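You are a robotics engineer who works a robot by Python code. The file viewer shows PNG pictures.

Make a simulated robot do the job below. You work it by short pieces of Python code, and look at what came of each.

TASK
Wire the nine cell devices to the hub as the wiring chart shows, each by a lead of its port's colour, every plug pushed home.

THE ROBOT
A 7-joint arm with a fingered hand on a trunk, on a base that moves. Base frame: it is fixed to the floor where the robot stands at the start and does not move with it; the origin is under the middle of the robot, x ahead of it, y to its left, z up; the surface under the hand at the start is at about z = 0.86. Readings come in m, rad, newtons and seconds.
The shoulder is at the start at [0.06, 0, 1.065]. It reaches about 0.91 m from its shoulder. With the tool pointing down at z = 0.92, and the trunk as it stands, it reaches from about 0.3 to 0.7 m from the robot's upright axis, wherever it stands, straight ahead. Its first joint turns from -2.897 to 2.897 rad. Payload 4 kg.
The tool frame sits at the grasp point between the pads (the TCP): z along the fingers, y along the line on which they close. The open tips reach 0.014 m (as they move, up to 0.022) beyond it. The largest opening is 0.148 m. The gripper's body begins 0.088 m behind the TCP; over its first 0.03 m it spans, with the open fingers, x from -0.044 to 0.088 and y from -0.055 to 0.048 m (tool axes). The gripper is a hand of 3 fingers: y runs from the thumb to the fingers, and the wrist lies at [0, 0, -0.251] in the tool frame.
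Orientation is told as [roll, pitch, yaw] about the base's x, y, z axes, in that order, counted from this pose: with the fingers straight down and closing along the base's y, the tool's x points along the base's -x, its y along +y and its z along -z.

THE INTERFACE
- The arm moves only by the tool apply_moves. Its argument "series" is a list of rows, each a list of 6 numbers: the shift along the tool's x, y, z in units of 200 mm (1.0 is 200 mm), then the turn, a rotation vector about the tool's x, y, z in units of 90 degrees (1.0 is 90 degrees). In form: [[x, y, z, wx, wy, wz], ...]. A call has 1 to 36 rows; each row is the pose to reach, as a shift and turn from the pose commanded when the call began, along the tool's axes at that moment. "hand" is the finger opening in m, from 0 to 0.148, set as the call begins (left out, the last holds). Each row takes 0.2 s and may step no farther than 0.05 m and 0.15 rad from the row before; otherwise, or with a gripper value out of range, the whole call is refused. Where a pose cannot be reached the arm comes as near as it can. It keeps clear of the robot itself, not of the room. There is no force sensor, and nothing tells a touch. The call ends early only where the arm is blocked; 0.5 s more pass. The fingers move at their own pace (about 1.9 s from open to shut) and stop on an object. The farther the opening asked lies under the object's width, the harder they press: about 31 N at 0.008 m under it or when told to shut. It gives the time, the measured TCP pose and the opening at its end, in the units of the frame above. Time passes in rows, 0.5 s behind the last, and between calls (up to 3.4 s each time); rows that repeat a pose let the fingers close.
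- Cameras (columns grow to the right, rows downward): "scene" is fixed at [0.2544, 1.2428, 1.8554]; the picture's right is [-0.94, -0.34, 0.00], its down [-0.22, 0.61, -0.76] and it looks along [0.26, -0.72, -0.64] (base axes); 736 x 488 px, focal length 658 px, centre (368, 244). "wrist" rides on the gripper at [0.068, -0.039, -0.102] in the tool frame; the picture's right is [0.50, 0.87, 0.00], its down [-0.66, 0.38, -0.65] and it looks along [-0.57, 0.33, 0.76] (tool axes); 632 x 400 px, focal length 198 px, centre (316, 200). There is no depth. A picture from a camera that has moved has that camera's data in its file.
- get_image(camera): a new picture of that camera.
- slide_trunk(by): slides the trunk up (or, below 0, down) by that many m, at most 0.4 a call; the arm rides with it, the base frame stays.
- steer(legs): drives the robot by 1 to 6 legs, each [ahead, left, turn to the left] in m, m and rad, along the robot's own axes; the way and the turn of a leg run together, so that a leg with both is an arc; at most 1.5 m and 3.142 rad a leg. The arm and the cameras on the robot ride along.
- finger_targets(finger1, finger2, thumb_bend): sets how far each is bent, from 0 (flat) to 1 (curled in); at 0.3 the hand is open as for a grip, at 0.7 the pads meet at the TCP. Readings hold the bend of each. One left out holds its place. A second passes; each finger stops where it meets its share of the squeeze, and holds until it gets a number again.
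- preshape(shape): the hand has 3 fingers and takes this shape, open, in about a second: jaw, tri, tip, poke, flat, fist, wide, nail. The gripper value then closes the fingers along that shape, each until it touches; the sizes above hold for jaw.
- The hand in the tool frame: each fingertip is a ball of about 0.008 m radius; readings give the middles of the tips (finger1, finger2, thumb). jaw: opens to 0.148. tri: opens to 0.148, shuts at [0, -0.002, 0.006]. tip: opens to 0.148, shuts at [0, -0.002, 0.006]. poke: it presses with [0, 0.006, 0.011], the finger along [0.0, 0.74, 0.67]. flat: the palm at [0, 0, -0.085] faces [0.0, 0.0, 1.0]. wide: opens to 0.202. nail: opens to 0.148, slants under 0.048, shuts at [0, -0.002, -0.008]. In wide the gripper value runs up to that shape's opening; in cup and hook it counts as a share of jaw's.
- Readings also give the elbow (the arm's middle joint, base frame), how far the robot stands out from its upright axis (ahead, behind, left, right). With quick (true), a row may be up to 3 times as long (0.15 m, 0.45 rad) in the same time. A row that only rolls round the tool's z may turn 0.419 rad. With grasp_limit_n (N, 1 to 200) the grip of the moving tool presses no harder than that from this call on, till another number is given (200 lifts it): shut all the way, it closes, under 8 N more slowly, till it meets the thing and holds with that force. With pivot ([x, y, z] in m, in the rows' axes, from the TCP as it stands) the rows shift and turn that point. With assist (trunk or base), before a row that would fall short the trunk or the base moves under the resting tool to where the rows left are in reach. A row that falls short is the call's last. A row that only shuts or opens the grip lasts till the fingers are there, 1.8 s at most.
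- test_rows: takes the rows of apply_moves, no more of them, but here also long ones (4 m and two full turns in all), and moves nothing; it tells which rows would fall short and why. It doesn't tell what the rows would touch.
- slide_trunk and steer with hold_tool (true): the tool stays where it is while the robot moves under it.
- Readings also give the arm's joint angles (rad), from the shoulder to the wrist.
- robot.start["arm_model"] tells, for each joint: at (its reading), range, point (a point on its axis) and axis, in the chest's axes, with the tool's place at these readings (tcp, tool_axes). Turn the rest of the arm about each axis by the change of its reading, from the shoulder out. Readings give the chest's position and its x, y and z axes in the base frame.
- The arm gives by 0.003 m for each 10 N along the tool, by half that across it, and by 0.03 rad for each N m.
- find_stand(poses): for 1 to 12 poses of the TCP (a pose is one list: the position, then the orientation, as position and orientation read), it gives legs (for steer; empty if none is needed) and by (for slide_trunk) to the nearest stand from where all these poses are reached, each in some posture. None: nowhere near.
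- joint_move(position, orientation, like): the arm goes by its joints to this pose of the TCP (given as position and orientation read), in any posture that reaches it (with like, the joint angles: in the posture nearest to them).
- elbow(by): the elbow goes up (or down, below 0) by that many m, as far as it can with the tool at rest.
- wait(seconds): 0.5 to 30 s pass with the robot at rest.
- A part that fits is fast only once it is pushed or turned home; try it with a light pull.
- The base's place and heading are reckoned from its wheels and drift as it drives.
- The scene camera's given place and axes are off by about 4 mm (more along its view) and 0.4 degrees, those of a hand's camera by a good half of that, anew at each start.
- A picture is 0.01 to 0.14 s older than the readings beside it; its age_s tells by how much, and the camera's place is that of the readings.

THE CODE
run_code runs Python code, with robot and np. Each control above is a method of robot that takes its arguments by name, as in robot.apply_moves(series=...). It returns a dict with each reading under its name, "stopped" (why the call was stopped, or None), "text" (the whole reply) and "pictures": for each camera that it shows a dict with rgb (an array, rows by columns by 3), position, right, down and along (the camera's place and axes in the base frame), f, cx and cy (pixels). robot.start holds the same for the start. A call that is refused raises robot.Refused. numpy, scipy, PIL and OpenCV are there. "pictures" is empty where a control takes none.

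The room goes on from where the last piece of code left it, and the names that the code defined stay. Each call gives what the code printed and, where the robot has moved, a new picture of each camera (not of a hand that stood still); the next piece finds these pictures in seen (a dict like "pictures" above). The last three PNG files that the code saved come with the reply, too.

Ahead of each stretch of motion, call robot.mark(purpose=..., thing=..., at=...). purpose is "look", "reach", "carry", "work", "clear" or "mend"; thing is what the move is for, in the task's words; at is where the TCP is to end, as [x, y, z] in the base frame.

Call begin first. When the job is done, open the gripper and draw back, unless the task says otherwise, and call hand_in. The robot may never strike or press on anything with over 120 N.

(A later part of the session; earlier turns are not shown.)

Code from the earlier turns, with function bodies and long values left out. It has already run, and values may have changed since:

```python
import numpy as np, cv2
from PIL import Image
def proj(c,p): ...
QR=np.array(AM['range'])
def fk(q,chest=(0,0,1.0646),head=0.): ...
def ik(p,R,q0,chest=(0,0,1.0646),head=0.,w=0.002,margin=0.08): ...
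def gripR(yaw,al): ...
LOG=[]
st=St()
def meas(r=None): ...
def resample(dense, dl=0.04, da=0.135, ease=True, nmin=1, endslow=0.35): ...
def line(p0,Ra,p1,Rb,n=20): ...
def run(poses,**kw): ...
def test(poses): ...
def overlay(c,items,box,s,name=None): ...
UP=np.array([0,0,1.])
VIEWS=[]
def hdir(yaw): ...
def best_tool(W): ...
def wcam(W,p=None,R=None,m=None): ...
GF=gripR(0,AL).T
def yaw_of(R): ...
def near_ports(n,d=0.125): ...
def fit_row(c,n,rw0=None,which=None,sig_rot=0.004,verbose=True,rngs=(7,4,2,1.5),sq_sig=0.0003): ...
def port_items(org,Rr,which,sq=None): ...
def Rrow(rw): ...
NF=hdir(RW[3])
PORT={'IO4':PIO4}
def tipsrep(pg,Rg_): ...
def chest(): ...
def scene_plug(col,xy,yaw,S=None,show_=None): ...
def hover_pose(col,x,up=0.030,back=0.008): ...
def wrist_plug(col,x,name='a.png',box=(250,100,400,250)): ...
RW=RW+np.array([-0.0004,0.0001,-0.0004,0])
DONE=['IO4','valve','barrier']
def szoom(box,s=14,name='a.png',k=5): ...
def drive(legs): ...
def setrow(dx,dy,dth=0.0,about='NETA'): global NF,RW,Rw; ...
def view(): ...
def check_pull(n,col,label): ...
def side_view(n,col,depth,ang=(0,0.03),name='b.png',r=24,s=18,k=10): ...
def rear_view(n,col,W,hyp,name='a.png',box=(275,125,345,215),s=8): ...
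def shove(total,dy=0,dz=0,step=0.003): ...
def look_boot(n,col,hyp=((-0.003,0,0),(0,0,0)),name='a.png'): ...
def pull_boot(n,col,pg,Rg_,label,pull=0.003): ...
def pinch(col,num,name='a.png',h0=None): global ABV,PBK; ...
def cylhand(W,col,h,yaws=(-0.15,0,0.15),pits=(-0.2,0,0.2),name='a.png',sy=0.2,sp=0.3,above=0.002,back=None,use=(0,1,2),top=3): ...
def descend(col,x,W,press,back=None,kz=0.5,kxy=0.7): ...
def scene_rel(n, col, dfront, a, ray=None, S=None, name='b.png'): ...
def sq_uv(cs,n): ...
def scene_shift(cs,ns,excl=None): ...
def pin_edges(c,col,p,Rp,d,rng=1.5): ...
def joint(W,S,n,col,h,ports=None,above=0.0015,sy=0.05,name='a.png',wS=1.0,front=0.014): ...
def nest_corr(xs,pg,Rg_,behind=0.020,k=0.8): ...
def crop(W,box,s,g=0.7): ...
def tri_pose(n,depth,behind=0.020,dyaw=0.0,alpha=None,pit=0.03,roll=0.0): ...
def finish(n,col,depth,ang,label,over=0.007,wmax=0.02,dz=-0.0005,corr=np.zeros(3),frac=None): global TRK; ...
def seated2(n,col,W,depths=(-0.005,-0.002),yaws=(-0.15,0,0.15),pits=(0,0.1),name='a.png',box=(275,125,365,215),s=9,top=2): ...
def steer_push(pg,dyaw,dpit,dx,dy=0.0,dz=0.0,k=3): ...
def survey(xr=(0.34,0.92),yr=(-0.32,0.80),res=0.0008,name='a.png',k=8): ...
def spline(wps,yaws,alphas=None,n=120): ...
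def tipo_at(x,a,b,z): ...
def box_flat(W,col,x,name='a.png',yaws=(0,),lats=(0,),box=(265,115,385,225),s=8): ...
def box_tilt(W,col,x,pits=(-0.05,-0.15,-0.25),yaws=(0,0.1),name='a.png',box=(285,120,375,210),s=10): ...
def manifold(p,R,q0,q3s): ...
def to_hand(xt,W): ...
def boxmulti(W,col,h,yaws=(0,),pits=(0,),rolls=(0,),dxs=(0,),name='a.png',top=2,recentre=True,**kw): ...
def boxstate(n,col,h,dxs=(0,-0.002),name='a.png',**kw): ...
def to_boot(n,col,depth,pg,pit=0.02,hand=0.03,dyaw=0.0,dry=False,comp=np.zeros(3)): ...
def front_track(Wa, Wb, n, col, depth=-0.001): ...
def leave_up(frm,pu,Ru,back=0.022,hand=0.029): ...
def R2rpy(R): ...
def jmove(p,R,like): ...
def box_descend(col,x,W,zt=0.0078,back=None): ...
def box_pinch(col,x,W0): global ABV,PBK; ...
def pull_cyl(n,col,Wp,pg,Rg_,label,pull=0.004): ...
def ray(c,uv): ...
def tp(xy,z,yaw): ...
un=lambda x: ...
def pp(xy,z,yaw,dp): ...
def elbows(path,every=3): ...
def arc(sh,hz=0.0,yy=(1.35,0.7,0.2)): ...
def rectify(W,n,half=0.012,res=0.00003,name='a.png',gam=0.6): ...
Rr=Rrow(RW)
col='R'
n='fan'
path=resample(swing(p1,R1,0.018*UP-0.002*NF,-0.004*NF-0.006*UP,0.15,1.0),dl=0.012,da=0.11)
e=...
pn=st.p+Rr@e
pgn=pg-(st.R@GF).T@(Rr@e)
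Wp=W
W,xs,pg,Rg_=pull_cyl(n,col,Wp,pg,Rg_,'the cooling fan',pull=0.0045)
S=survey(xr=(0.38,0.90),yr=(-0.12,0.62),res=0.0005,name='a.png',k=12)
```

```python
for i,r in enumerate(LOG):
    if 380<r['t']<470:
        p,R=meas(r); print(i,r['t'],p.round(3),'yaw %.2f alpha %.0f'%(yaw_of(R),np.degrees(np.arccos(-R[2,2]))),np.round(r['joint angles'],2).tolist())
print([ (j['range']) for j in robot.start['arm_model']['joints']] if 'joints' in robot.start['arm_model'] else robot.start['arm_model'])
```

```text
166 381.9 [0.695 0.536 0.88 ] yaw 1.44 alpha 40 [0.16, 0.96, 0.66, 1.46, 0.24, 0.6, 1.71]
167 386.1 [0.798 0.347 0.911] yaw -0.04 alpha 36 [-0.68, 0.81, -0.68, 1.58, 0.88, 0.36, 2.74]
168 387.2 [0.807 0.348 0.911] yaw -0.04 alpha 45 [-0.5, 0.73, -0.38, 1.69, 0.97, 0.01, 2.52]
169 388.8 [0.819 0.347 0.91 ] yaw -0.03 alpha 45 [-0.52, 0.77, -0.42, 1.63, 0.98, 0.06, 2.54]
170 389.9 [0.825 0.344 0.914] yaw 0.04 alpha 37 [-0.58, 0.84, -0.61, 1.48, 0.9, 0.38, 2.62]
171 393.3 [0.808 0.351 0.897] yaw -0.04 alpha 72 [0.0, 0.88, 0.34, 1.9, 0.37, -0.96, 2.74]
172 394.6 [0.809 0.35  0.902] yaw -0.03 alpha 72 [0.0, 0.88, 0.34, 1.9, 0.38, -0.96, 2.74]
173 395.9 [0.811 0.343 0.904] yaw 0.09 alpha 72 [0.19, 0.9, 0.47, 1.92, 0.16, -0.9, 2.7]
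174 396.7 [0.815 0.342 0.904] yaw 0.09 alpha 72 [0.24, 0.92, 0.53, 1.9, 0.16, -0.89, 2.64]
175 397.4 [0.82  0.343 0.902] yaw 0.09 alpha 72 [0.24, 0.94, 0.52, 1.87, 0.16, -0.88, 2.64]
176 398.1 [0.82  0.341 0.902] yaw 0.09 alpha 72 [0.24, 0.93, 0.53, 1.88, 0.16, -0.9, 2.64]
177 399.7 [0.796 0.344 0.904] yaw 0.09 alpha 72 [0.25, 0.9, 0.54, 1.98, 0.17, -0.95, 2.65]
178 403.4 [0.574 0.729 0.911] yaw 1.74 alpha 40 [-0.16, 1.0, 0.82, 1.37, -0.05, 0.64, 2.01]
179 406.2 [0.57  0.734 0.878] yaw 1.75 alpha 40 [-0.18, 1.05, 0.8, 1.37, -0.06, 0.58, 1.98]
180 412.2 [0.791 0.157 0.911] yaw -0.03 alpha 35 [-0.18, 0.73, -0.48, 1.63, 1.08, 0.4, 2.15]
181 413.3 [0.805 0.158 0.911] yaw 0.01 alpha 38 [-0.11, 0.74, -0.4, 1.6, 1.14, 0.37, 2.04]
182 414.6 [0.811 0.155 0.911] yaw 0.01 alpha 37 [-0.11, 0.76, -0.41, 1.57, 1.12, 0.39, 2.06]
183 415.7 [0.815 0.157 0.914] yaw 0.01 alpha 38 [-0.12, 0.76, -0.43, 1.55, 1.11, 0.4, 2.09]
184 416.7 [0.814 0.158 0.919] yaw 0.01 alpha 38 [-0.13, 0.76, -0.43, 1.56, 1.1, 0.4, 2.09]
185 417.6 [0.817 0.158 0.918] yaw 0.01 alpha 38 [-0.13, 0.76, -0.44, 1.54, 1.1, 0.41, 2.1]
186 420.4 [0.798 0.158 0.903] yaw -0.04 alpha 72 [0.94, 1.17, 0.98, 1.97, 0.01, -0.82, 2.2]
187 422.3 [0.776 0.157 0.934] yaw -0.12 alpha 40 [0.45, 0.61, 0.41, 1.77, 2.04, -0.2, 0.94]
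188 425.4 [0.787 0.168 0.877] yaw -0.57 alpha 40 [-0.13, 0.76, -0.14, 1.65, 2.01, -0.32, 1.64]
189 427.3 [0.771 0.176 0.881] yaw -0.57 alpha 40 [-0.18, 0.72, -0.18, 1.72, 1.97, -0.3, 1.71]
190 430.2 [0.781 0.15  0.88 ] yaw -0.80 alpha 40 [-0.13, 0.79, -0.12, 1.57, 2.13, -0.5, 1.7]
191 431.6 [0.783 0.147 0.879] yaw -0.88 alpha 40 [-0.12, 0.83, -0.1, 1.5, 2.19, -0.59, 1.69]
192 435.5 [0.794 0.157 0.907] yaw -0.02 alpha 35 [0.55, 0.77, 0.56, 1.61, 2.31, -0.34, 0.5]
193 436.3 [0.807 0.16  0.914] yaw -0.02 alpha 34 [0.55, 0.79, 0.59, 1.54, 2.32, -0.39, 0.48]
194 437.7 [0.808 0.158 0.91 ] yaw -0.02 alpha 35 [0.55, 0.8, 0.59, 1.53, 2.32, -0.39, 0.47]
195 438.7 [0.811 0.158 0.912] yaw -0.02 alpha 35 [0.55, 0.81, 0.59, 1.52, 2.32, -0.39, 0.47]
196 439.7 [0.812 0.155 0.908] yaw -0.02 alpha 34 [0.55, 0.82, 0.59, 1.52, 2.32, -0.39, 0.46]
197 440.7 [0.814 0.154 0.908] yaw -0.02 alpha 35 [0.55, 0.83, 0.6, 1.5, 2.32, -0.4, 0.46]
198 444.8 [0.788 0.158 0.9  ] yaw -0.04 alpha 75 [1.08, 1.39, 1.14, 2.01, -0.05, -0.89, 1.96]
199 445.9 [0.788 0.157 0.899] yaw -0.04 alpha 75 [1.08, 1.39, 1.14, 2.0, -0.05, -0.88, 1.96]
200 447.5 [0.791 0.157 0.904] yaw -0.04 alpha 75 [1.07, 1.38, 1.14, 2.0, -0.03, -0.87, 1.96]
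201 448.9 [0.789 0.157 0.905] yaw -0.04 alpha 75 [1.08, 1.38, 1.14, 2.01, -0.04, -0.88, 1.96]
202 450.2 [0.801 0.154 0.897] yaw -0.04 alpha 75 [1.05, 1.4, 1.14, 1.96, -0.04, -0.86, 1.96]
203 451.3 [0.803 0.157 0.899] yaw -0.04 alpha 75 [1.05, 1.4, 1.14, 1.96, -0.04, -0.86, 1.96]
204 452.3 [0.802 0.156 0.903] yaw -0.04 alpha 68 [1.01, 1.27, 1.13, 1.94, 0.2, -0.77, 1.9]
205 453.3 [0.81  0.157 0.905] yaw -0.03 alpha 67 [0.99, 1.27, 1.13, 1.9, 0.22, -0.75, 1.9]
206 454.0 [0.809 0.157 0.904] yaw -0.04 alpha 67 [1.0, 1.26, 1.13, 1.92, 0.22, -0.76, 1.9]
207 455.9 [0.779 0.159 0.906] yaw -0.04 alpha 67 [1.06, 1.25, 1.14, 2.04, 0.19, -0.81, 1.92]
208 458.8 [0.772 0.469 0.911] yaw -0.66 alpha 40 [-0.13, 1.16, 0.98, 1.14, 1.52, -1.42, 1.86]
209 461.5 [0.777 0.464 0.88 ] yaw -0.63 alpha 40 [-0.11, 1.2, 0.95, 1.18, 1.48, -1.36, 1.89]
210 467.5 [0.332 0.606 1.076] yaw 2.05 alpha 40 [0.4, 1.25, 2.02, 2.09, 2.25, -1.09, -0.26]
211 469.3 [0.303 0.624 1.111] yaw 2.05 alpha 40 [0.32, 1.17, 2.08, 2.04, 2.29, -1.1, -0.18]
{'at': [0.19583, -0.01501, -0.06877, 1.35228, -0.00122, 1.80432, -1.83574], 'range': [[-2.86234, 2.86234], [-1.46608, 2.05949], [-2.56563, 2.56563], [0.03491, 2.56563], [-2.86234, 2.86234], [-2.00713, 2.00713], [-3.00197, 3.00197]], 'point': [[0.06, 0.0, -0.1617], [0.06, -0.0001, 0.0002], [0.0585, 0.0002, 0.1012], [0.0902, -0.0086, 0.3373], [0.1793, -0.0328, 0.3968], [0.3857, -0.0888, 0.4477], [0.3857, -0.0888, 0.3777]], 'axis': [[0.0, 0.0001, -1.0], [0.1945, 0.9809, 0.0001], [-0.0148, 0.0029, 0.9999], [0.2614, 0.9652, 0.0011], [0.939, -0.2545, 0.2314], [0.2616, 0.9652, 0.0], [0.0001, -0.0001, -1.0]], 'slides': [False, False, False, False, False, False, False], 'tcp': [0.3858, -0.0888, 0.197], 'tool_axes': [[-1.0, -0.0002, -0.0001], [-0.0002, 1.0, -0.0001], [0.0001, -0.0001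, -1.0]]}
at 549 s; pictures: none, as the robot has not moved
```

```python
for i,r in enumerate(LOG):
    p,R=meas(r)
    if 335<r['t']<381 or 470<r['t']<487: print(i,r['t'],p.round(3),'yaw %.2f alpha %.0f'%(yaw_of(R),np.degrees(np.arccos(-R[2,2]))),np.round(r['joint angles'],2).tolist(),np.round(r['chest position'][:2],2))
col='R'; n='ring'
x=scene_plug(col,(0.447,0.19),4.35,S=S,show_='b.png')+[.001,.002,0]
def postures(p,R,ch=None,hd=None,N=40,seed=0):
    c0,h0=chest(); ch=c0 if ch is None else ch; hd=h0 if hd is None else hd; rng=np.random.default_rng(seed); out=[]
    for k in range(N):
        q,e=ik(p,R,QR[:,0]+rng.random(7)*(QR[:,1]-QR[:,0]),ch,hd,w=0.0003)
        if e<0.001 and not any(abs(q-o).max()<0.5 for o in out): out.append(q)
    return sorted(out,key=lambda q:q[4])
p1,R1=hover_pose(col,x)
for q in postures(p1,R1): print(q.round(2),'elbow',fk(q,*chest())[2][3].round(2))
```

```text
144 336.6 [0.792 0.196 0.903] yaw -0.04 alpha 75 [0.88, 1.21, 0.98, 2.02, -0.02, -0.98, 2.21] [0.09 0.24]
145 338.3 [0.791 0.196 0.903] yaw -0.04 alpha 75 [0.88, 1.21, 0.98, 2.02, -0.02, -0.98, 2.21] [0.09 0.24]
146 339.8 [0.795 0.197 0.902] yaw -0.04 alpha 75 [0.88, 1.22, 0.98, 2.0, -0.02, -0.96, 2.21] [0.09 0.25]
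147 340.4 [0.795 0.196 0.906] yaw -0.04 alpha 75 [0.88, 1.21, 0.99, 2.0, -0.01, -0.95, 2.21] [0.09 0.25]
148 341.0 [0.796 0.195 0.906] yaw -0.04 alpha 75 [0.88, 1.21, 0.99, 2.0, -0.0, -0.94, 2.21] [0.09 0.25]
149 341.9 [0.793 0.195 0.907] yaw -0.04 alpha 75 [0.89, 1.21, 0.99, 2.02, -0.02, -0.97, 2.21] [0.09 0.24]
150 344.6 [0.72  0.163 1.02 ] yaw -0.04 alpha 55 [1.09, 0.49, 1.07, 2.13, 0.71, -0.31, 2.08] [0.09 0.24]
151 347.9 [ 0.43 -0.1   0.96] yaw -2.03 alpha 30 [0.93, 0.36, 0.39, 1.98, -0.84, 0.96, -1.14] [0.09 0.24]
152 349.1 [ 0.406 -0.151  0.913] yaw -1.93 alpha 40 [0.87, 0.47, 0.25, 2.07, -1.23, 0.84, -0.9] [0.09 0.24]
153 351.7 [ 0.395 -0.167  0.881] yaw -1.95 alpha 40 [0.87, 0.56, 0.2, 2.07, -1.33, 0.78, -0.79] [0.09 0.24]
154 357.9 [0.636 0.346 0.973] yaw 1.72 alpha 52 [0.34, 0.72, 0.24, 1.52, 0.73, 1.32, 0.94] [0.09 0.25]
155 360.2 [0.676 0.516 0.957] yaw 1.50 alpha 52 [0.06, 0.74, 0.31, 1.57, 0.94, 0.88, 1.14] [0.09 0.25]
156 363.4 [0.801 0.416 0.912] yaw -0.05 alpha 38 [-0.89, 0.94, -0.86, 1.5, 0.96, 0.42, 2.88] [0.09 0.25]
157 364.3 [0.81  0.415 0.913] yaw -0.08 alpha 38 [-0.92, 1.0, -0.94, 1.47, 1.02, 0.46, 2.9] [0.09 0.24]
158 365.9 [0.82  0.415 0.915] yaw -0.08 alpha 38 [-0.89, 1.02, -0.95, 1.41, 1.01, 0.49, 2.92] [0.09 0.24]
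159 366.7 [0.826 0.415 0.914] yaw -0.08 alpha 38 [-0.88, 1.03, -0.95, 1.39, 1.0, 0.5, 2.93] [0.09 0.24]
160 369.8 [0.799 0.416 0.902] yaw -0.03 alpha 75 [-0.32, 0.89, 0.12, 1.85, 0.54, -0.99, 2.84] [0.09 0.24]
161 371.3 [0.798 0.416 0.902] yaw -0.03 alpha 75 [-0.32, 0.89, 0.12, 1.85, 0.53, -0.99, 2.84] [0.09 0.24]
162 373.1 [0.806 0.417 0.906] yaw -0.03 alpha 75 [-0.27, 0.9, 0.19, 1.82, 0.53, -0.99, 2.78] [0.09 0.24]
163 374.0 [0.804 0.415 0.905] yaw -0.03 alpha 75 [-0.26, 0.9, 0.19, 1.84, 0.53, -1.0, 2.79] [0.09 0.25]
164 375.7 [0.778 0.416 0.906] yaw -0.03 alpha 75 [-0.22, 0.87, 0.27, 1.93, 0.53, -1.08, 2.77] [0.09 0.24]
165 379.1 [0.7   0.528 0.911] yaw 1.45 alpha 40 [0.17, 0.91, 0.66, 1.43, 0.23, 0.68, 1.74] [0.09 0.24]
212 471.7 [0.304 0.511 1.226] yaw 1.85 alpha 40 [0.64, 1.12, 2.5, 1.99, 2.5, -1.37, -0.03] [0.09 0.24]
213 478.7 [ 0.783 -0.174  0.907] yaw 0.02 alpha 36 [1.13, 1.62, 1.8, 1.07, 1.64, -1.14, -0.08] [0.09 0.14]
214 479.8 [ 0.797 -0.177  0.91 ] yaw 0.02 alpha 37 [1.09, 1.6, 1.79, 1.01, 1.63, -1.13, -0.1] [0.09 0.14]
215 481.0 [ 0.795 -0.179  0.909] yaw 0.02 alpha 37 [1.09, 1.61, 1.79, 1.0, 1.63, -1.13, -0.11] [0.09 0.14]
216 482.2 [ 0.8   -0.179  0.909] yaw 0.02 alpha 37 [1.07, 1.6, 1.79, 0.97, 1.63, -1.13, -0.12] [0.09 0.14]
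217 483.4 [ 0.801 -0.178  0.91 ] yaw 0.02 alpha 37 [1.07, 1.6, 1.79, 0.96, 1.64, -1.13, -0.12] [0.09 0.15]
218 484.2 [ 0.805 -0.178  0.909] yaw 0.02 alpha 37 [1.05, 1.6, 1.79, 0.93, 1.64, -1.13, -0.13] [0.09 0.15]
scene plug [0.446  0.1995 4.257 ] 0.175
[-1.39  0.99 -1.2   1.9  -2.78 -1.31  2.02] elbow [0.24 0.42 1.24]
[ 1.72 -1.06  1.87  1.9  -2.71 -1.34  1.94] elbow [0.23 0.44 1.22]
[ 0.36  1.15  1.36  1.9  -1.01  1.92  0.33] elbow [0.45 0.07 1.19]
[-0.21  0.59  0.41  1.9  -0.54  1.4  -0.19] elbow [0.36 0.2  1.32]
[-0.62  0.56 -0.1   1.9  -0.33  1.3  -0.41] elbow [0.32 0.26 1.33]
[ 2.05 -0.67  2.44  1.9  -0.03  1.25 -0.71] elbow [0.28 0.34 1.31]
[-1.25  0.79 -0.95  1.9   0.14  1.25 -0.89] elbow [0.26 0.38 1.28]
[ 1.67 -1.39  1.6   1.9   0.71  1.53 -1.49] elbow [0.22 0.47 1.12]
[ 0.36  1.17  1.37  1.9   2.13 -1.93 -2.81] elbow [0.46 0.07 1.19]
[-0.27  0.58  0.35  1.9   2.63 -1.38  2.92] elbow [0.35 0.21 1.33]
at 549 s; pictures: b.png
```

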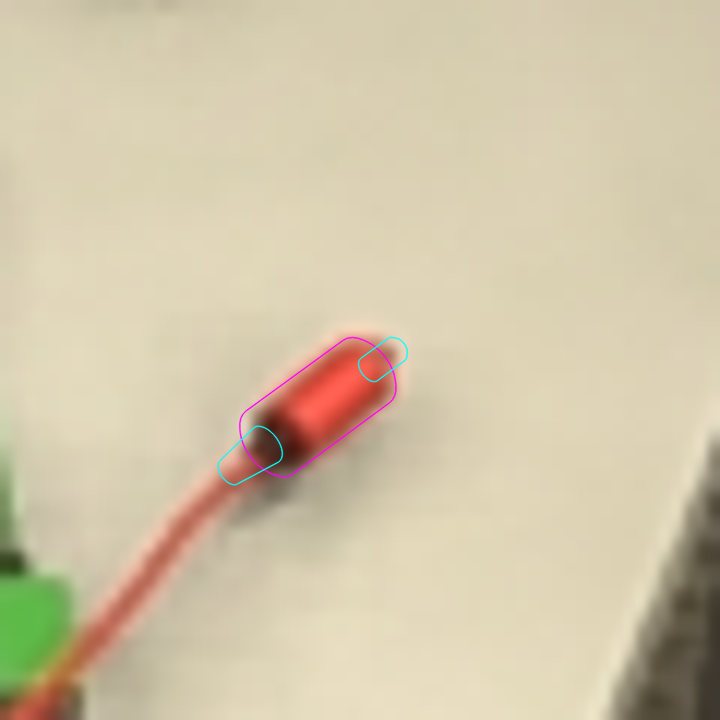

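```python
cand=[]
for i,V in enumerate(VIEWS):
    try:
        c=wcam(V)
    except Exception as e: continue
    uv=proj(c,np.array([[0.1,0.95,0.0],[0.1,0.95,0.8]])); zc=(np.array([0.1,0.95,0.0])-c['position'])@c['along'] if 'position' in c else 0
    if zc>0.1 and (0<uv[0,0]<632) and 0<uv[0,1]<400: cand.append((i,V['read']['t'],np.round(c['position'],2).tolist(),uv.round(0).tolist()))
for c_ in cand: print(c_)
print(len(VIEWS))
```

```text
[332.0, 207.0], [200.0, 283.0]])
(109, 220.6, [0.7, 0.61, 0.98], [[331.0, 209.0], [192.0, 290.0]])
(110, 224.4, [0.7, 0.61, 0.99], [[331.0, 210.0], [192.0, 290.0]])
(111, 225.6, [0.71, 0.61, 0.98], [[330.0, 210.0], [189.0, 291.0]])
(112, 226.3, [0.7, 0.61, 0.98], [[330.0, 210.0], [188.0, 292.0]])
(113, 227.6, [0.7, 0.61, 0.98], [[330.0, 210.0], [189.0, 292.0]])
(114, 231.7, [0.76, 0.06, 1.01], [[411.0, 320.0], [379.0, 556.0]])
(115, 236.6, [0.71, 0.61, 1.01], [[330.0, 203.0], [195.0, 275.0]])
(116, 238.0, [0.71, 0.62, 0.98], [[329.0, 206.0], [187.0, 285.0]])
(117, 239.0, [0.71, 0.62, 0.98], [[328.0, 206.0], [187.0, 285.0]])
(118, 239.8, [0.71, 0.61, 1.0], [[330.0, 205.0], [194.0, 280.0]])
(119, 241.3, [0.71, 0.61, 1.0], [[330.0, 205.0], [194.0, 280.0]])
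(120, 242.3, [0.71, 0.61, 1.0], [[330.0, 205.0], [193.0, 280.0]])
(121, 243.6, [0.71, 0.62, 0.98], [[329.0, 208.0], [187.0, 287.0]])
(122, 244.5, [0.71, 0.62, 0.98], [[328.0, 208.0], [186.0, 288.0]])
(123, 248.4, [0.77, 0.05, 1.01], [[406.0, 311.0], [380.0, 535.0]])
(124, 249.5, [0.77, 0.05, 1.01], [[413.0, 329.0], [375.0, 575.0]])
(125, 251.4, [0.78, 0.05, 1.01], [[414.0, 329.0], [378.0, 577.0]])
(126, 252.3, [0.78, 0.05, 1.01], [[414.0, 330.0], [378.0, 578.0]])
(127, 252.8, [0.78, 0.05, 1.01], [[414.0, 329.0], [379.0, 577.0]])
(128, 254.8, [0.78, 0.06, 1.01], [[415.0, 331.0], [380.0, 581.0]])
(138, 273.9, [0.74, 0.54, 1.01], [[419.0, 287.0], [365.0, 519.0]])
(139, 275.4, [0.74, 0.54, 0.98], [[417.0, 291.0], [356.0, 542.0]])
(140, 276.6, [0.74, 0.54, 0.98], [[417.0, 291.0], [355.0, 543.0]])
(141, 279.9, [0.58, 0.67, 0.98], [[416.0, 254.0], [343.0, 470.0]])
(142, 281.2, [0.58, 0.67, 0.98], [[416.0, 254.0], [343.0, 469.0]])
(143, 284.5, [0.66, 0.62, 1.01], [[332.0, 195.0], [196.0, 259.0]])
(144, 286.5, [0.64, 0.59, 0.98], [[327.0, 189.0], [177.0, 251.0]])
(145, 288.3, [0.64, 0.59, 0.98], [[326.0, 189.0], [175.0, 251.0]])
(146, 289.4, [0.64, 0.58, 1.0], [[328.0, 188.0], [185.0, 245.0]])
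(149, 303.3, [0.69, 0.38, 1.01], [[488.0, 315.0], [561.0, 731.0]])
(150, 304.8, [0.7, 0.37, 0.99], [[510.0, 326.0], [677.0, 906.0]])
(151, 306.1, [0.7, 0.38, 0.98], [[535.0, 328.0], [844.0, 1087.0]])
(152, 307.6, [0.7, 0.38, 0.98], [[535.0, 328.0], [846.0, 1096.0]])
(153, 308.5, [0.69, 0.38, 1.01], [[530.0, 322.0], [786.0, 963.0]])
(154, 311.8, [0.74, 0.12, 1.0], [[513.0, 332.0], [516.0, 655.0]])
(155, 315.1, [0.75, 0.12, 1.0], [[485.0, 326.0], [474.0, 612.0]])
(156, 318.9, [0.76, 0.12, 1.0], [[485.0, 326.0], [474.0, 612.0]])
(157, 319.6, [0.77, 0.12, 1.0], [[487.0, 328.0], [478.0, 619.0]])
(158, 319.6, [0.77, 0.12, 1.0], [[487.0, 328.0], [477.0, 618.0]])
(159, 321.6, [0.77, 0.12, 1.0], [[487.0, 328.0], [478.0, 618.0]])
(160, 321.6, [0.77, 0.12, 1.0], [[487.0, 328.0], [478.0, 619.0]])
(161, 323.9, [0.71, 0.16, 1.02], [[598.0, 361.0], [1400.0, 1642.0]])
(162, 325.1, [0.72, 0.15, 0.98], [[605.0, 375.0], [1727.0, 2191.0]])
(163, 326.2, [0.72, 0.15, 0.98], [[605.0, 375.0], [1727.0, 2188.0]])
(164, 328.0, [0.75, 0.13, 1.0], [[457.0, 362.0], [403.0, 682.0]])
(165, 329.0, [0.76, 0.12, 1.0], [[459.0, 349.0], [413.0, 643.0]])
(166, 330.3, [0.77, 0.12, 0.99], [[459.0, 350.0], [414.0, 649.0]])
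(167, 331.2, [0.77, 0.12, 1.0], [[459.0, 350.0], [415.0, 645.0]])
(168, 331.8, [0.77, 0.12, 1.0], [[460.0, 350.0], [417.0, 648.0]])
(169, 333.0, [0.78, 0.12, 1.0], [[461.0, 352.0], [418.0, 654.0]])
(178, 357.9, [0.71, 0.3, 1.06], [[327.0, 151.0], [195.0, 135.0]])
(179, 360.2, [0.74, 0.46, 1.05], [[336.0, 200.0], [205.0, 221.0]])
(180, 363.4, [0.77, 0.35, 1.01], [[460.0, 313.0], [486.0, 646.0]])
(181, 364.3, [0.77, 0.35, 1.01], [[470.0, 319.0], [513.0, 684.0]])
(182, 365.9, [0.78, 0.35, 1.02], [[471.0, 320.0], [517.0, 687.0]])
(183, 365.9, [0.78, 0.35, 1.02], [[471.0, 320.0], [517.0, 687.0]])
(184, 366.7, [0.79, 0.35, 1.02], [[473.0, 321.0], [521.0, 694.0]])
(185, 367.5, [0.79, 0.35, 1.02], [[473.0, 322.0], [522.0, 697.0]])
(190, 380.4, [0.76, 0.48, 1.01], [[308.0, 190.0], [168.0, 243.0]])
(191, 380.4, [0.76, 0.48, 1.01], [[308.0, 190.0], [168.0, 243.0]])
(192, 381.9, [0.75, 0.49, 0.98], [[307.0, 193.0], [158.0, 250.0]])
(193, 381.9, [0.75, 0.49, 0.98], [[307.0, 193.0], [158.0, 250.0]])
(194, 381.9, [0.75, 0.49, 0.98], [[307.0, 193.0], [158.0, 250.0]])
(195, 382.8, [0.76, 0.49, 0.98], [[307.0, 193.0], [158.0, 250.0]])
(196, 386.1, [0.77, 0.28, 1.01], [[442.0, 309.0], [445.0, 597.0]])
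(197, 387.2, [0.76, 0.28, 1.01], [[466.0, 352.0], [454.0, 742.0]])
(198, 388.8, [0.77, 0.28, 1.01], [[468.0, 354.0], [458.0, 750.0]])
(199, 389.9, [0.8, 0.28, 1.02], [[431.0, 313.0], [415.0, 583.0]])
(200, 390.9, [0.8, 0.28, 1.02], [[432.0, 314.0], [415.0, 586.0]])
(207, 404.7, [0.64, 0.7, 1.01], [[331.0, 170.0], [182.0, 212.0]])
(208, 406.2, [0.64, 0.71, 0.98], [[329.0, 171.0], [168.0, 216.0]])
(209, 407.0, [0.64, 0.71, 0.98], [[329.0, 171.0], [168.0, 216.0]])
(210, 412.2, [0.76, 0.09, 1.01], [[412.0, 317.0], [380.0, 553.0]])
(211, 413.3, [0.77, 0.09, 1.01], [[410.0, 326.0], [367.0, 566.0]])
(212, 414.6, [0.78, 0.09, 1.01], [[410.0, 326.0], [367.0, 565.0]])
(213, 415.7, [0.78, 0.09, 1.02], [[411.0, 326.0], [369.0, 566.0]])
(214, 415.7, [0.78, 0.09, 1.02], [[411.0, 326.0], [369.0, 566.0]])
(215, 416.7, [0.78, 0.09, 1.02], [[411.0, 326.0], [369.0, 564.0]])
(216, 417.6, [0.79, 0.09, 1.02], [[411.0, 326.0], [370.0, 565.0]])
(217, 417.6, [0.79, 0.09, 1.02], [[411.0, 326.0], [370.0, 565.0]])
(220, 423.5, [0.73, 0.1, 1.03], [[437.0, 338.0], [412.0, 621.0]])
(221, 425.4, [0.72, 0.13, 0.98], [[582.0, 378.0], [1276.0, 1718.0]])
(222, 426.2, [0.72, 0.13, 0.97], [[581.0, 378.0], [1277.0, 1716.0]])
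(223, 428.8, [0.71, 0.14, 0.98], [[576.0, 372.0], [1196.0, 1589.0]])
(227, 435.5, [0.77, 0.09, 1.01], [[409.0, 315.0], [377.0, 547.0]])
(228, 436.3, [0.78, 0.09, 1.02], [[411.0, 315.0], [382.0, 547.0]])
(229, 437.7, [0.78, 0.09, 1.01], [[411.0, 316.0], [381.0, 550.0]])
(230, 438.7, [0.78, 0.09, 1.01], [[411.0, 316.0], [382.0, 550.0]])
(231, 439.7, [0.79, 0.09, 1.01], [[411.0, 317.0], [381.0, 552.0]])
(232, 440.7, [0.79, 0.09, 1.01], [[411.0, 317.0], [382.0, 552.0]])
(233, 441.9, [0.79, 0.09, 1.01], [[412.0, 318.0], [382.0, 555.0]])
(246, 467.5, [0.41, 0.6, 1.18], [[370.0, 101.0], [255.0, 54.0]])
(247, 469.3, [0.38, 0.62, 1.21], [[378.0, 102.0], [276.0, 58.0]])
(248, 471.7, [0.38, 0.49, 1.33], [[367.0, 102.0], [278.0, 68.0]])
(249, 478.7, [0.76, -0.26, 1.0], [[390.0, 301.0], [332.0, 442.0]])
(250, 479.8, [0.77, -0.26, 1.0], [[387.0, 309.0], [329.0, 457.0]])
(251, 481.0, [0.77, -0.26, 1.0], [[387.0, 310.0], [328.0, 458.0]])
(252, 482.2, [0.77, -0.26, 1.0], [[388.0, 310.0], [329.0, 458.0]])
(253, 483.4, [0.77, -0.26, 1.0], [[388.0, 310.0], [330.0, 458.0]])
(254, 484.2, [0.78, -0.26, 1.0], [[388.0, 310.0], [330.0, 459.0]])
(255, 485.1, [0.78, -0.26, 1.0], [[388.0, 311.0], [330.0, 461.0]])
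(268, 519.2, [0.77, 0.56, 1.01], [[343.0, 239.0], [226.0, 348.0]])
(269, 520.7, [0.77, 0.57, 0.98], [[341.0, 242.0], [216.0, 358.0]])
(270, 521.6, [0.77, 0.57, 0.98], [[341.0, 242.0], [216.0, 359.0]])
(271, 526.9, [0.76, -0.16, 1.01], [[379.0, 325.0], [327.0, 518.0]])
(272, 527.9, [0.77, -0.16, 1.01], [[380.0, 333.0], [322.0, 530.0]])
(273, 528.8, [0.77, -0.17, 1.01], [[381.0, 333.0], [323.0, 530.0]])
(274, 529.5, [0.77, -0.17, 1.01], [[381.0, 333.0], [324.0, 531.0]])
(275, 530.3, [0.78, -0.17, 1.02], [[381.0, 334.0], [325.0, 531.0]])
(276, 530.3, [0.78, -0.17, 1.02], [[381.0, 334.0], [325.0, 531.0]])
(277, 531.9, [0.74, -0.17, 0.98], [[386.0, 351.0], [314.0, 575.0]])
(278, 533.1, [0.74, -0.17, 0.98], [[386.0, 351.0], [314.0, 575.0]])
(282, 537.0, [0.73, -0.16, 1.0], [[418.0, 381.0], [350.0, 660.0]])
(283, 537.8, [0.74, -0.16, 1.0], [[421.0, 392.0], [346.0, 689.0]])
(284, 539.0, [0.74, -0.16, 1.0], [[422.0, 393.0], [348.0, 694.0]])
(285, 540.0, [0.75, -0.16, 1.0], [[417.0, 380.0], [354.0, 662.0]])
(286, 540.7, [0.75, -0.16, 1.0], [[418.0, 380.0], [355.0, 662.0]])
(287, 541.9, [0.76, -0.16, 1.0], [[419.0, 379.0], [358.0, 662.0]])
(288, 543.1, [0.76, -0.16, 1.0], [[419.0, 381.0], [358.0, 666.0]])
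292
at 549 s; pictures: none, as the robot has not moved
```

```python
from PIL import ImageDraw
ims=[]
for i in(246,248):
    c=wcam(VIEWS[i]); im=Image.fromarray((255*(c['rgb']/255.)**0.7).astype(np.uint8)).resize((1264,800),Image.BICUBIC); dr=ImageDraw.Draw(im)
    for z,colr in((0.0,'magenta'),(0.85,'cyan')):
        P=np.array([[0.09+0.335*np.cos(t),0.56+0.335*np.sin(t),z] for t in np.linspace(0,2*np.pi,60)]); ok=(P-c['position'])@c['along']>0.05
        for u,v in proj(c,P)[ok]*2: dr.ellipse([u-2,v-2,u+2,v+2],fill=colr)
    ims.append(np.array(im))
Image.fromarray(np.vstack(ims)).save('a.png')
```

```text
at 549 s; pictures: a.png
```

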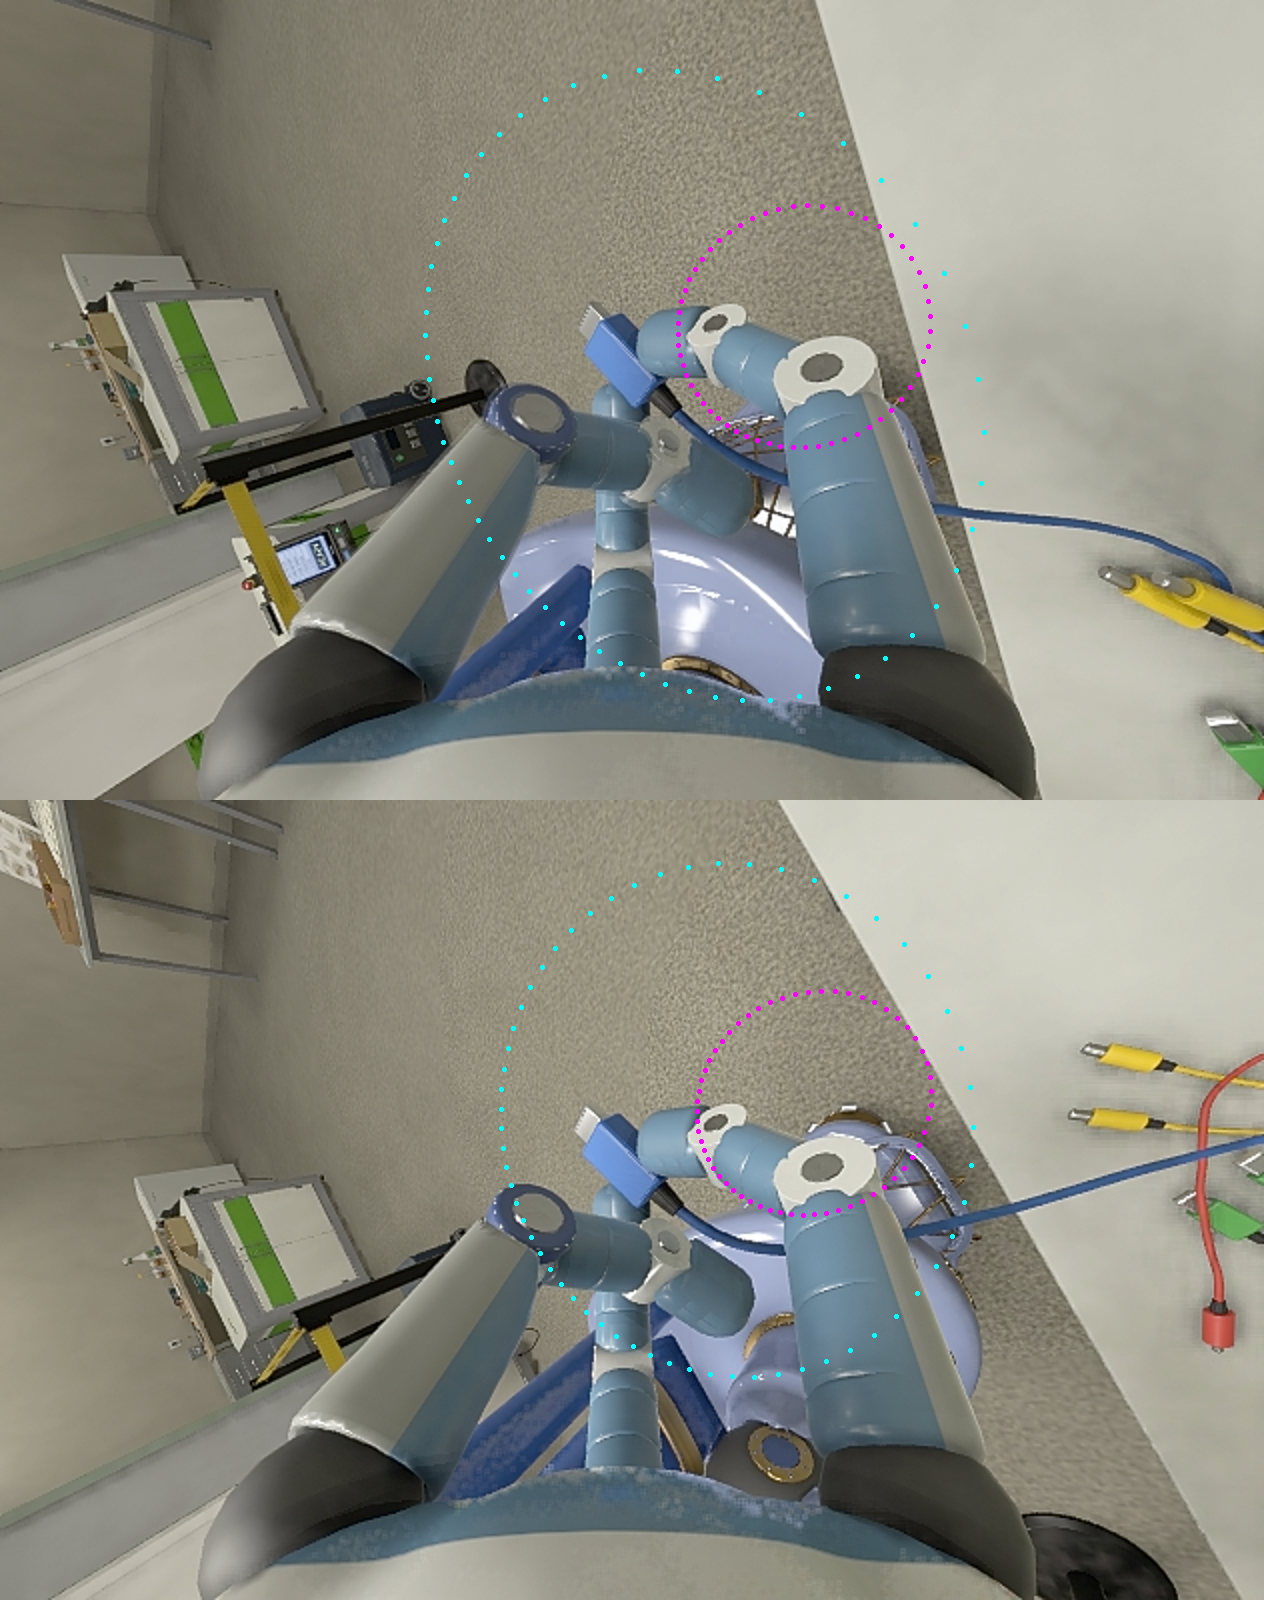

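```python
pu=np.array([0.70,-0.085,1.03]); Ru=gripR(RW[3],np.radians(52))
ok=leave_up('cooling fan',pu,Ru,back=0.03,hand=0.028)
if ok:
    robot.mark(purpose='reach',thing='free red plug of the DC 2 lead',at=[0.70,0.33,1.03])
    drive([[0,0.41,0]])
    W=view(); pb,Rb=best_tool(W); c=wcam(W,pb,Rb); xp,(org,Rq),E=fit_row(c,'IO2'); print((xp[:3]-PORT['IO2'])*1e3,xp[3:],RW)
    overlay(c,port_items(org,Rq,near_ports('IO2',0.2)),(100,0,420,300),4,'a.png')
```

```text
every row is in reach
fingertips at the last pose, as now bent (base frame): [[0.7, -0.095, 1.022], [0.701, -0.075, 1.022], [0.71, -0.086, 1.036]]
t 551.4 rows 8 err mm [-2.1 -1.2 -2.9] rad [0.    0.002 0.001] q [1.566, 1.044, 1.539, 1.944, 1.517, -0.55, 0.693] 
t 554.3 chest [0.0961 0.557  0.    ] -0.0025999941413570957 stopped None lag before [-2.1 -1.2 -2.9] after [-2.1 -1.  -3.6] [-0.003   0.0007  0.0011]
port IO2 [0.8462 0.3122 0.8999] rot [0.0018 0.0034 0.0046] sq 0.03012 sd [0.16 0.05 0.2  2.45 3.89 2.14 0.08] n {'force': 13, 'IO1': 22, 'IO2': 33, 'NETA': 28, 'NETB': 36, 'USB': 11} rms px 0.14
[ 4.14124667  4.87145558 -1.40679335] [0.00181235 0.00339902 0.00461235 0.03011523] [ 0.83788193  0.19339352  0.90133581 -0.03666861]
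at 554 s; pictures: scene, wrist, a.png
```

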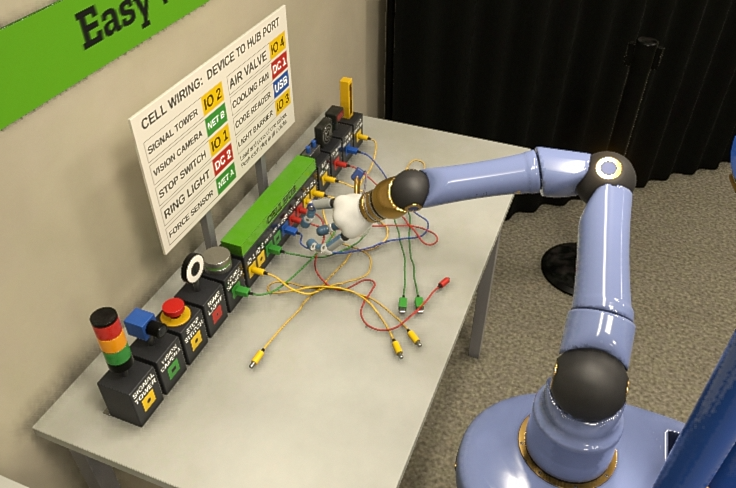

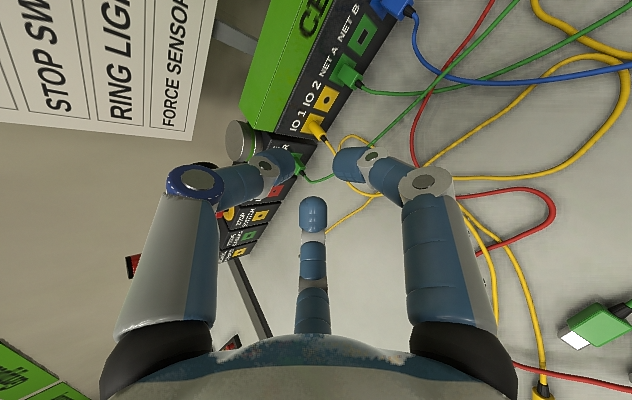

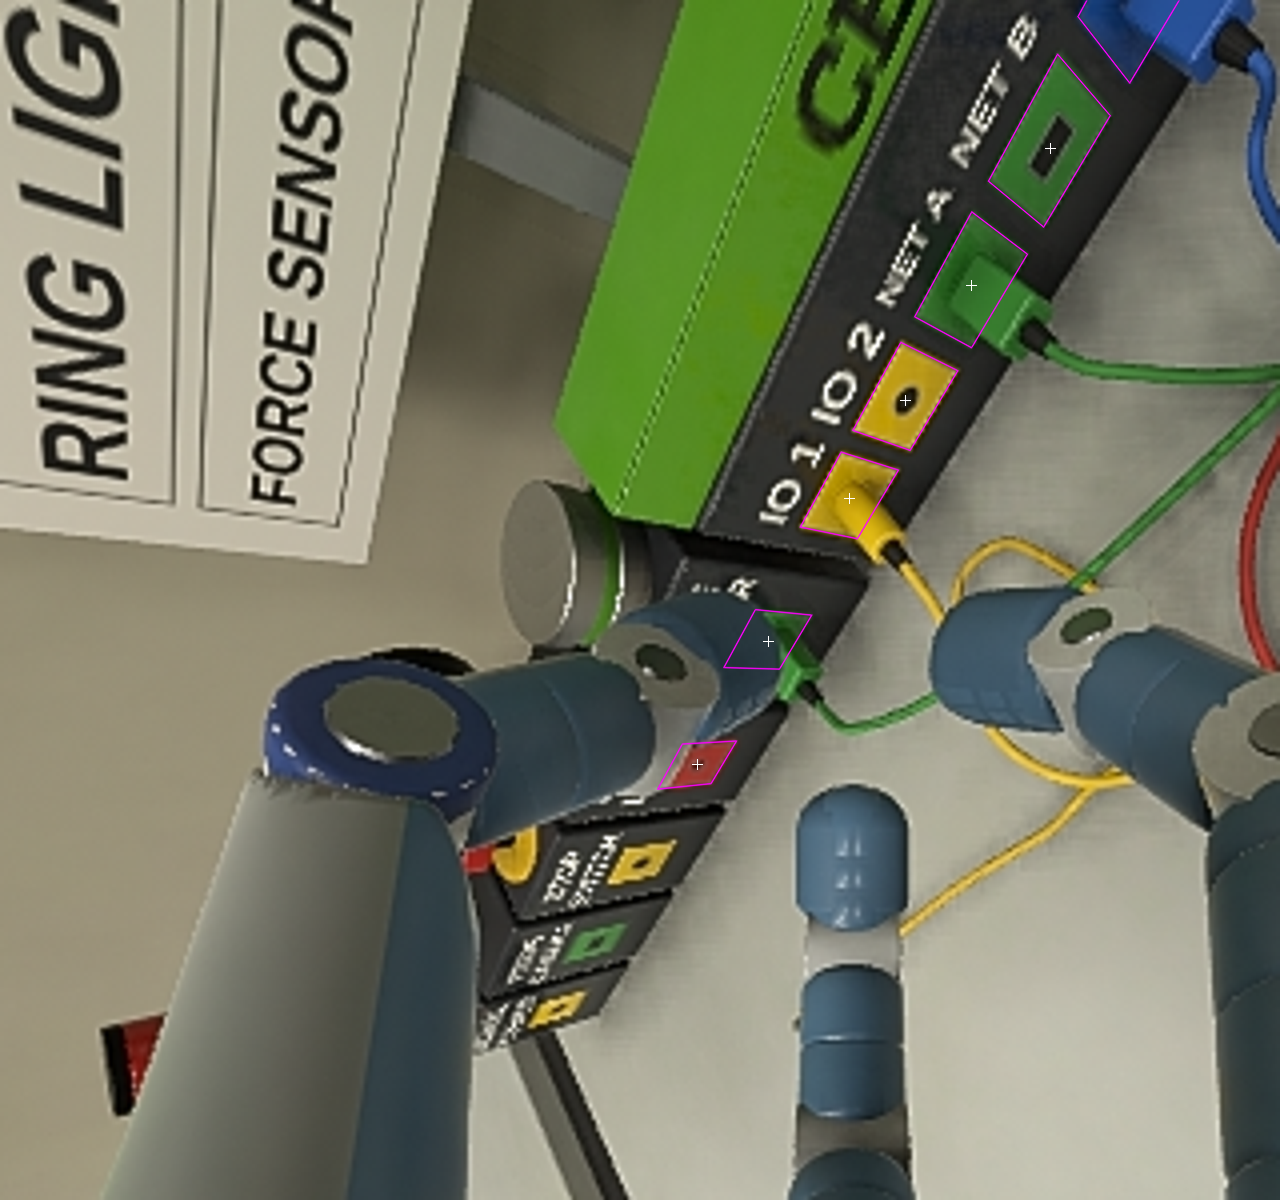

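```python
setrow(0.004,0.0047,0.003,'IO2'); Rr=Rrow(RW); SOFF=np.array([0.005,0.006,0.003])
x=np.array([0.445,0.192,4.30])+SOFF
p1,R1=hover_pose(col,x)
pj=p1-0.03*hdir(x[2])+0.045*UP; Rj=gripR(x[2],np.radians(33))
for q in postures(pj,Rj): print(q.round(2),'elbow',fk(q,*chest())[2][3].round(2))
q0=np.array(st.last['joint angles']); qj,e=ik(pj,Rj,np.array([0.9,0.4,0.4,2.0,-0.9,0.95,-1.1]),*chest()); print(qj.round(2),e)
for t in np.linspace(0,1,9):
    pp,RR,pts=fk(q0+(qj-q0)*t,*chest()); print(round(t,2),pp.round(3),'yaw %.2f alpha %.0f'%(yaw_of(RR),np.degrees(np.arccos(-RR[2,2]))),'elbow',pts[3].round(2),'wrist',pts[5].round(2))
```

```text
[-0.51  0.84 -1.34  1.97 -2.78 -0.78  1.09] elbow [0.4  0.65 1.28]
[-0.49  1.58 -1.88  1.97 -1.95 -1.34  0.47] elbow [0.47 0.68 1.07]
[ 1.45  1.21  1.62  1.97 -1.58  1.93 -0.7 ] elbow [0.23 0.25 1.18]
[ 1.32  0.65  1.13  1.97 -1.21  1.35 -0.8 ] elbow [0.24 0.35 1.32]
[ 0.77  0.39  0.39  1.97 -0.88  1.02 -1.01] elbow [0.28 0.46 1.36]
[ 0.19  0.38 -0.31  1.97 -0.62  0.86 -1.21] elbow [0.31 0.52 1.36]
[-0.51  0.83 -1.33  1.97  0.35  0.78 -2.04] elbow [0.4  0.65 1.28]
[ 1.45  1.21  1.62  1.97  1.56 -1.93  2.44] elbow [0.23 0.25 1.18]
[ 1.35  0.7   1.19  1.97  1.9  -1.4   2.36] elbow [0.24 0.34 1.31]
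[-0.17  0.47 -0.75  1.97  2.77 -0.78  1.72] elbow [0.33 0.56 1.35]
[ 0.81  0.4   0.43  1.97 -0.9   1.03 -1.  ] 3.950861572550688e-06
0.0 [0.705 0.327 1.026] yaw -0.03 alpha 52 elbow [0.19 0.27 1.23] wrist [0.51 0.33 1.18]
0.12 [0.737 0.352 1.027] yaw 0.44 alpha 58 elbow [0.22 0.28 1.25] wrist [0.52 0.35 1.16]
0.25 [0.75  0.395 1.017] yaw 0.90 alpha 61 elbow [0.24 0.3  1.27] wrist [0.53 0.36 1.14]
0.38 [0.738 0.44  0.99 ] yaw 1.31 alpha 57 elbow [0.26 0.32 1.29] wrist [0.54 0.37 1.13]
0.5 [0.701 0.465 0.949] yaw 1.78 alpha 46 elbow [0.27 0.35 1.3 ] wrist [0.54 0.38 1.12]
0.62 [0.645 0.457 0.908] yaw 2.58 alpha 31 elbow [0.28 0.37 1.32] wrist [0.54 0.38 1.12]
0.75 [0.582 0.41  0.886] yaw -2.77 alpha 12 elbow [0.29 0.4  1.33] wrist [0.54 0.38 1.13]
0.88 [0.522 0.335 0.899] yaw -2.27 alpha 10 elbow [0.28 0.43 1.35] wrist [0.53 0.38 1.15]
1.0 [0.473 0.251 0.955] yaw -1.98 alpha 33 elbow [0.28 0.45 1.36] wrist [0.53 0.38 1.17]
at 554 s; pictures: none, as the robot has not moved
```

```python
pj=p1-0.035*hdir(x[2])+0.10*UP; Rj=gripR(x[2],np.radians(33))
qj,e=ik(pj,Rj,np.array([0.9,0.4,0.4,2.0,-0.9,0.95,-1.1]),*chest()); print(qj.round(2),e)
print([round(fk(q0+(qj-q0)*t,*chest())[0][2],3) for t in np.linspace(0,1,11)])
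robot.mark(purpose='reach',thing='free red plug of the DC 2 lead',at=p1.tolist())
jmove(pj,Rj,qj)
path=resample(line(st.p,st.R,p1,R1),dl=0.03); test(path); run(path)
st.last=robot.finger_targets(thumb_bend=1.0)
x2,W=wrist_plug(col,x)
```

```text
[ 0.83  0.3   0.46  1.91 -0.8   1.13 -1.13] 5.698120053536271e-06
[np.float64(1.026), np.float64(1.034), np.float64(1.036), np.float64(1.027), np.float64(1.007), np.float64(0.978), np.float64(0.949), np.float64(0.929), np.float64(0.93), np.float64(0.956), np.float64(1.01)]
Traceback (most recent call last):
  File "code384", line 5, in <module>
    jmove(pj,Rj,qj)
    ~~~~~^^^^^^^^^^
  File "code239", line 11, in jmove
    r=robot.joint_move(position=list(map(float,p)),orientation=list(map(float,R2rpy(R))),like=list(map(float,like))); st.last=r; LOG.append(r); st.p,st.R=np.array(p,float),R.copy()
Refused: it found no way there; nothing moved
at 554 s; pictures: scene, wrist
```

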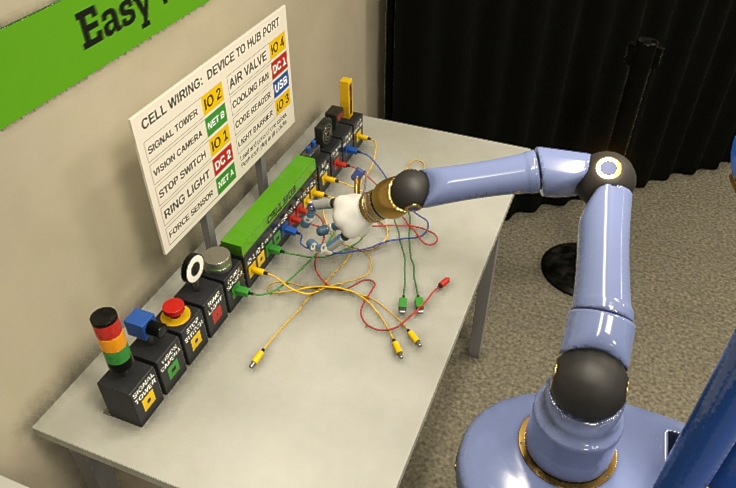

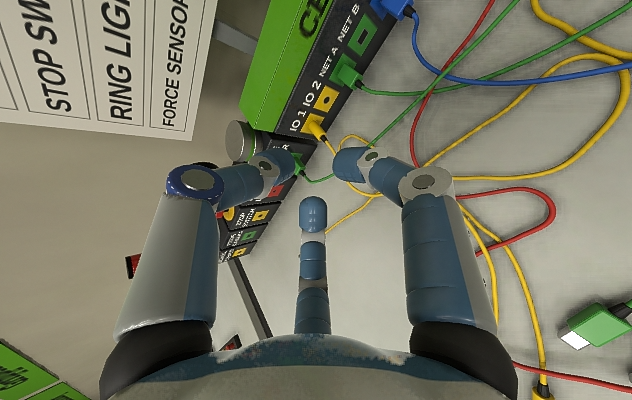

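```python
res=[]
for al in(20,27,33):
  for up in(0.045,0.07,0.10):
    for like in([0.8,0.35,0.45,2.0,-0.85,1.05,-1.1],[1.1,0.5,0.85,2.0,-1.05,1.2,-0.95],[1.35,0.7,1.2,2.0,-1.2,1.4,-0.85]):
        pj=p1-0.03*hdir(x[2])+up*UP; Rj=gripR(x[2],np.radians(al)); qj,e=ik(pj,Rj,np.array(like),*chest())
        P=np.array([fk(q0+(qj-q0)*t,*chest())[0] for t in np.linspace(0,1,21)]); u=(pj-P[0])/np.linalg.norm(pj-P[0]); dv=P-P[0]; off=np.linalg.norm(dv-np.outer(np.clip(dv@u,0,np.linalg.norm(pj-P[0])),u),axis=1).max()
        print(al,up,qj.round(2),'zmin %.3f dip %.3f off %.2f xmax %.3f'%(P[:,2].min(),min(pj[2],P[0,2])-P[:,2].min(),off,P[:,0].max()))
```

```text
20 0.045 [ 0.97  0.37  0.48  1.92 -0.65  0.95 -1.28] zmin 0.914 dip 0.041 off 0.12 xmax 0.746
20 0.045 [ 1.31  0.49  0.93  1.92 -0.86  1.09 -1.12] zmin 0.931 dip 0.024 off 0.12 xmax 0.745
20 0.045 [ 1.52  0.73  1.3   1.92 -1.11  1.32 -0.95] zmin 0.938 dip 0.017 off 0.15 xmax 0.744
20 0.07 [ 0.98  0.33  0.48  1.89 -0.6   1.   -1.34] zmin 0.933 dip 0.047 off 0.12 xmax 0.747
20 0.07 [ 1.34  0.45  0.96  1.89 -0.81  1.13 -1.18] zmin 0.953 dip 0.028 off 0.11 xmax 0.746
20 0.07 [ 1.55  0.71  1.34  1.89 -1.07  1.36 -1.  ] zmin 0.961 dip 0.020 off 0.15 xmax 0.745
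20 0.1 [ 0.98  0.28  0.48  1.85 -0.55  1.07 -1.4 ] zmin 0.956 dip 0.054 off 0.10 xmax 0.750
20 0.1 [ 1.36  0.4   0.98  1.85 -0.75  1.18 -1.24] zmin 0.979 dip 0.032 off 0.10 xmax 0.747
20 0.1 [ 1.57  0.68  1.4   1.85 -1.02  1.42 -1.05] zmin 0.988 dip 0.022 off 0.16 xmax 0.745
27 0.045 [ 0.87  0.38  0.44  1.95 -0.78  0.98 -1.13] zmin 0.899 dip 0.057 off 0.15 xmax 0.748
27 0.045 [ 1.21  0.48  0.87  1.95 -0.97  1.12 -1.  ] zmin 0.917 dip 0.038 off 0.15 xmax 0.748
27 0.045 [ 1.43  0.7   1.23  1.95 -1.18  1.35 -0.87] zmin 0.926 dip 0.029 off 0.17 xmax 0.746
27 0.07 [ 0.88  0.33  0.45  1.92 -0.74  1.03 -1.19] zmin 0.918 dip 0.062 off 0.14 xmax 0.749
27 0.07 [ 1.23  0.44  0.9   1.92 -0.91  1.16 -1.06] zmin 0.939 dip 0.042 off 0.14 xmax 0.748
27 0.07 [ 1.46  0.67  1.28  1.92 -1.13  1.38 -0.92] zmin 0.948 dip 0.032 off 0.17 xmax 0.746
27 0.1 [ 0.89  0.29  0.46  1.88 -0.69  1.09 -1.26] zmin 0.940 dip 0.070 off 0.13 xmax 0.752
27 0.1 [ 1.26  0.39  0.92  1.88 -0.85  1.2  -1.13] zmin 0.963 dip 0.047 off 0.13 xmax 0.750
27 0.1 [ 1.49  0.63  1.33  1.88 -1.08  1.43 -0.98] zmin 0.974 dip 0.036 off 0.16 xmax 0.747
33 0.045 [ 0.8   0.39  0.41  1.97 -0.89  1.03 -1.  ] zmin 0.885 dip 0.070 off 0.18 xmax 0.750
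33 0.045 [ 1.12  0.5   0.83  1.97 -1.06  1.17 -0.89] zmin 0.904 dip 0.052 off 0.17 xmax 0.749
33 0.045 [ 1.34  0.69  1.18  1.97 -1.24  1.39 -0.79] zmin 0.914 dip 0.041 off 0.19 xmax 0.747
33 0.07 [ 0.81  0.35  0.43  1.95 -0.85  1.07 -1.07] zmin 0.904 dip 0.077 off 0.17 xmax 0.751
33 0.07 [ 1.15  0.45  0.86  1.95 -1.    1.2  -0.96] zmin 0.924 dip 0.057 off 0.17 xmax 0.750
33 0.07 [ 1.37  0.65  1.22  1.95 -1.19  1.42 -0.84] zmin 0.936 dip 0.045 off 0.18 xmax 0.748
33 0.1 [ 0.83  0.3   0.44  1.91 -0.8   1.12 -1.14] zmin 0.925 dip 0.085 off 0.16 xmax 0.753
33 0.1 [ 1.17  0.39  0.88  1.91 -0.95  1.24 -1.03] zmin 0.948 dip 0.063 off 0.15 xmax 0.751
33 0.1 [ 1.41  0.6   1.27  1.91 -1.14  1.45 -0.91] zmin 0.961 dip 0.049 off 0.18 xmax 0.748
at 554 s; pictures: none, as the robot has not moved
```

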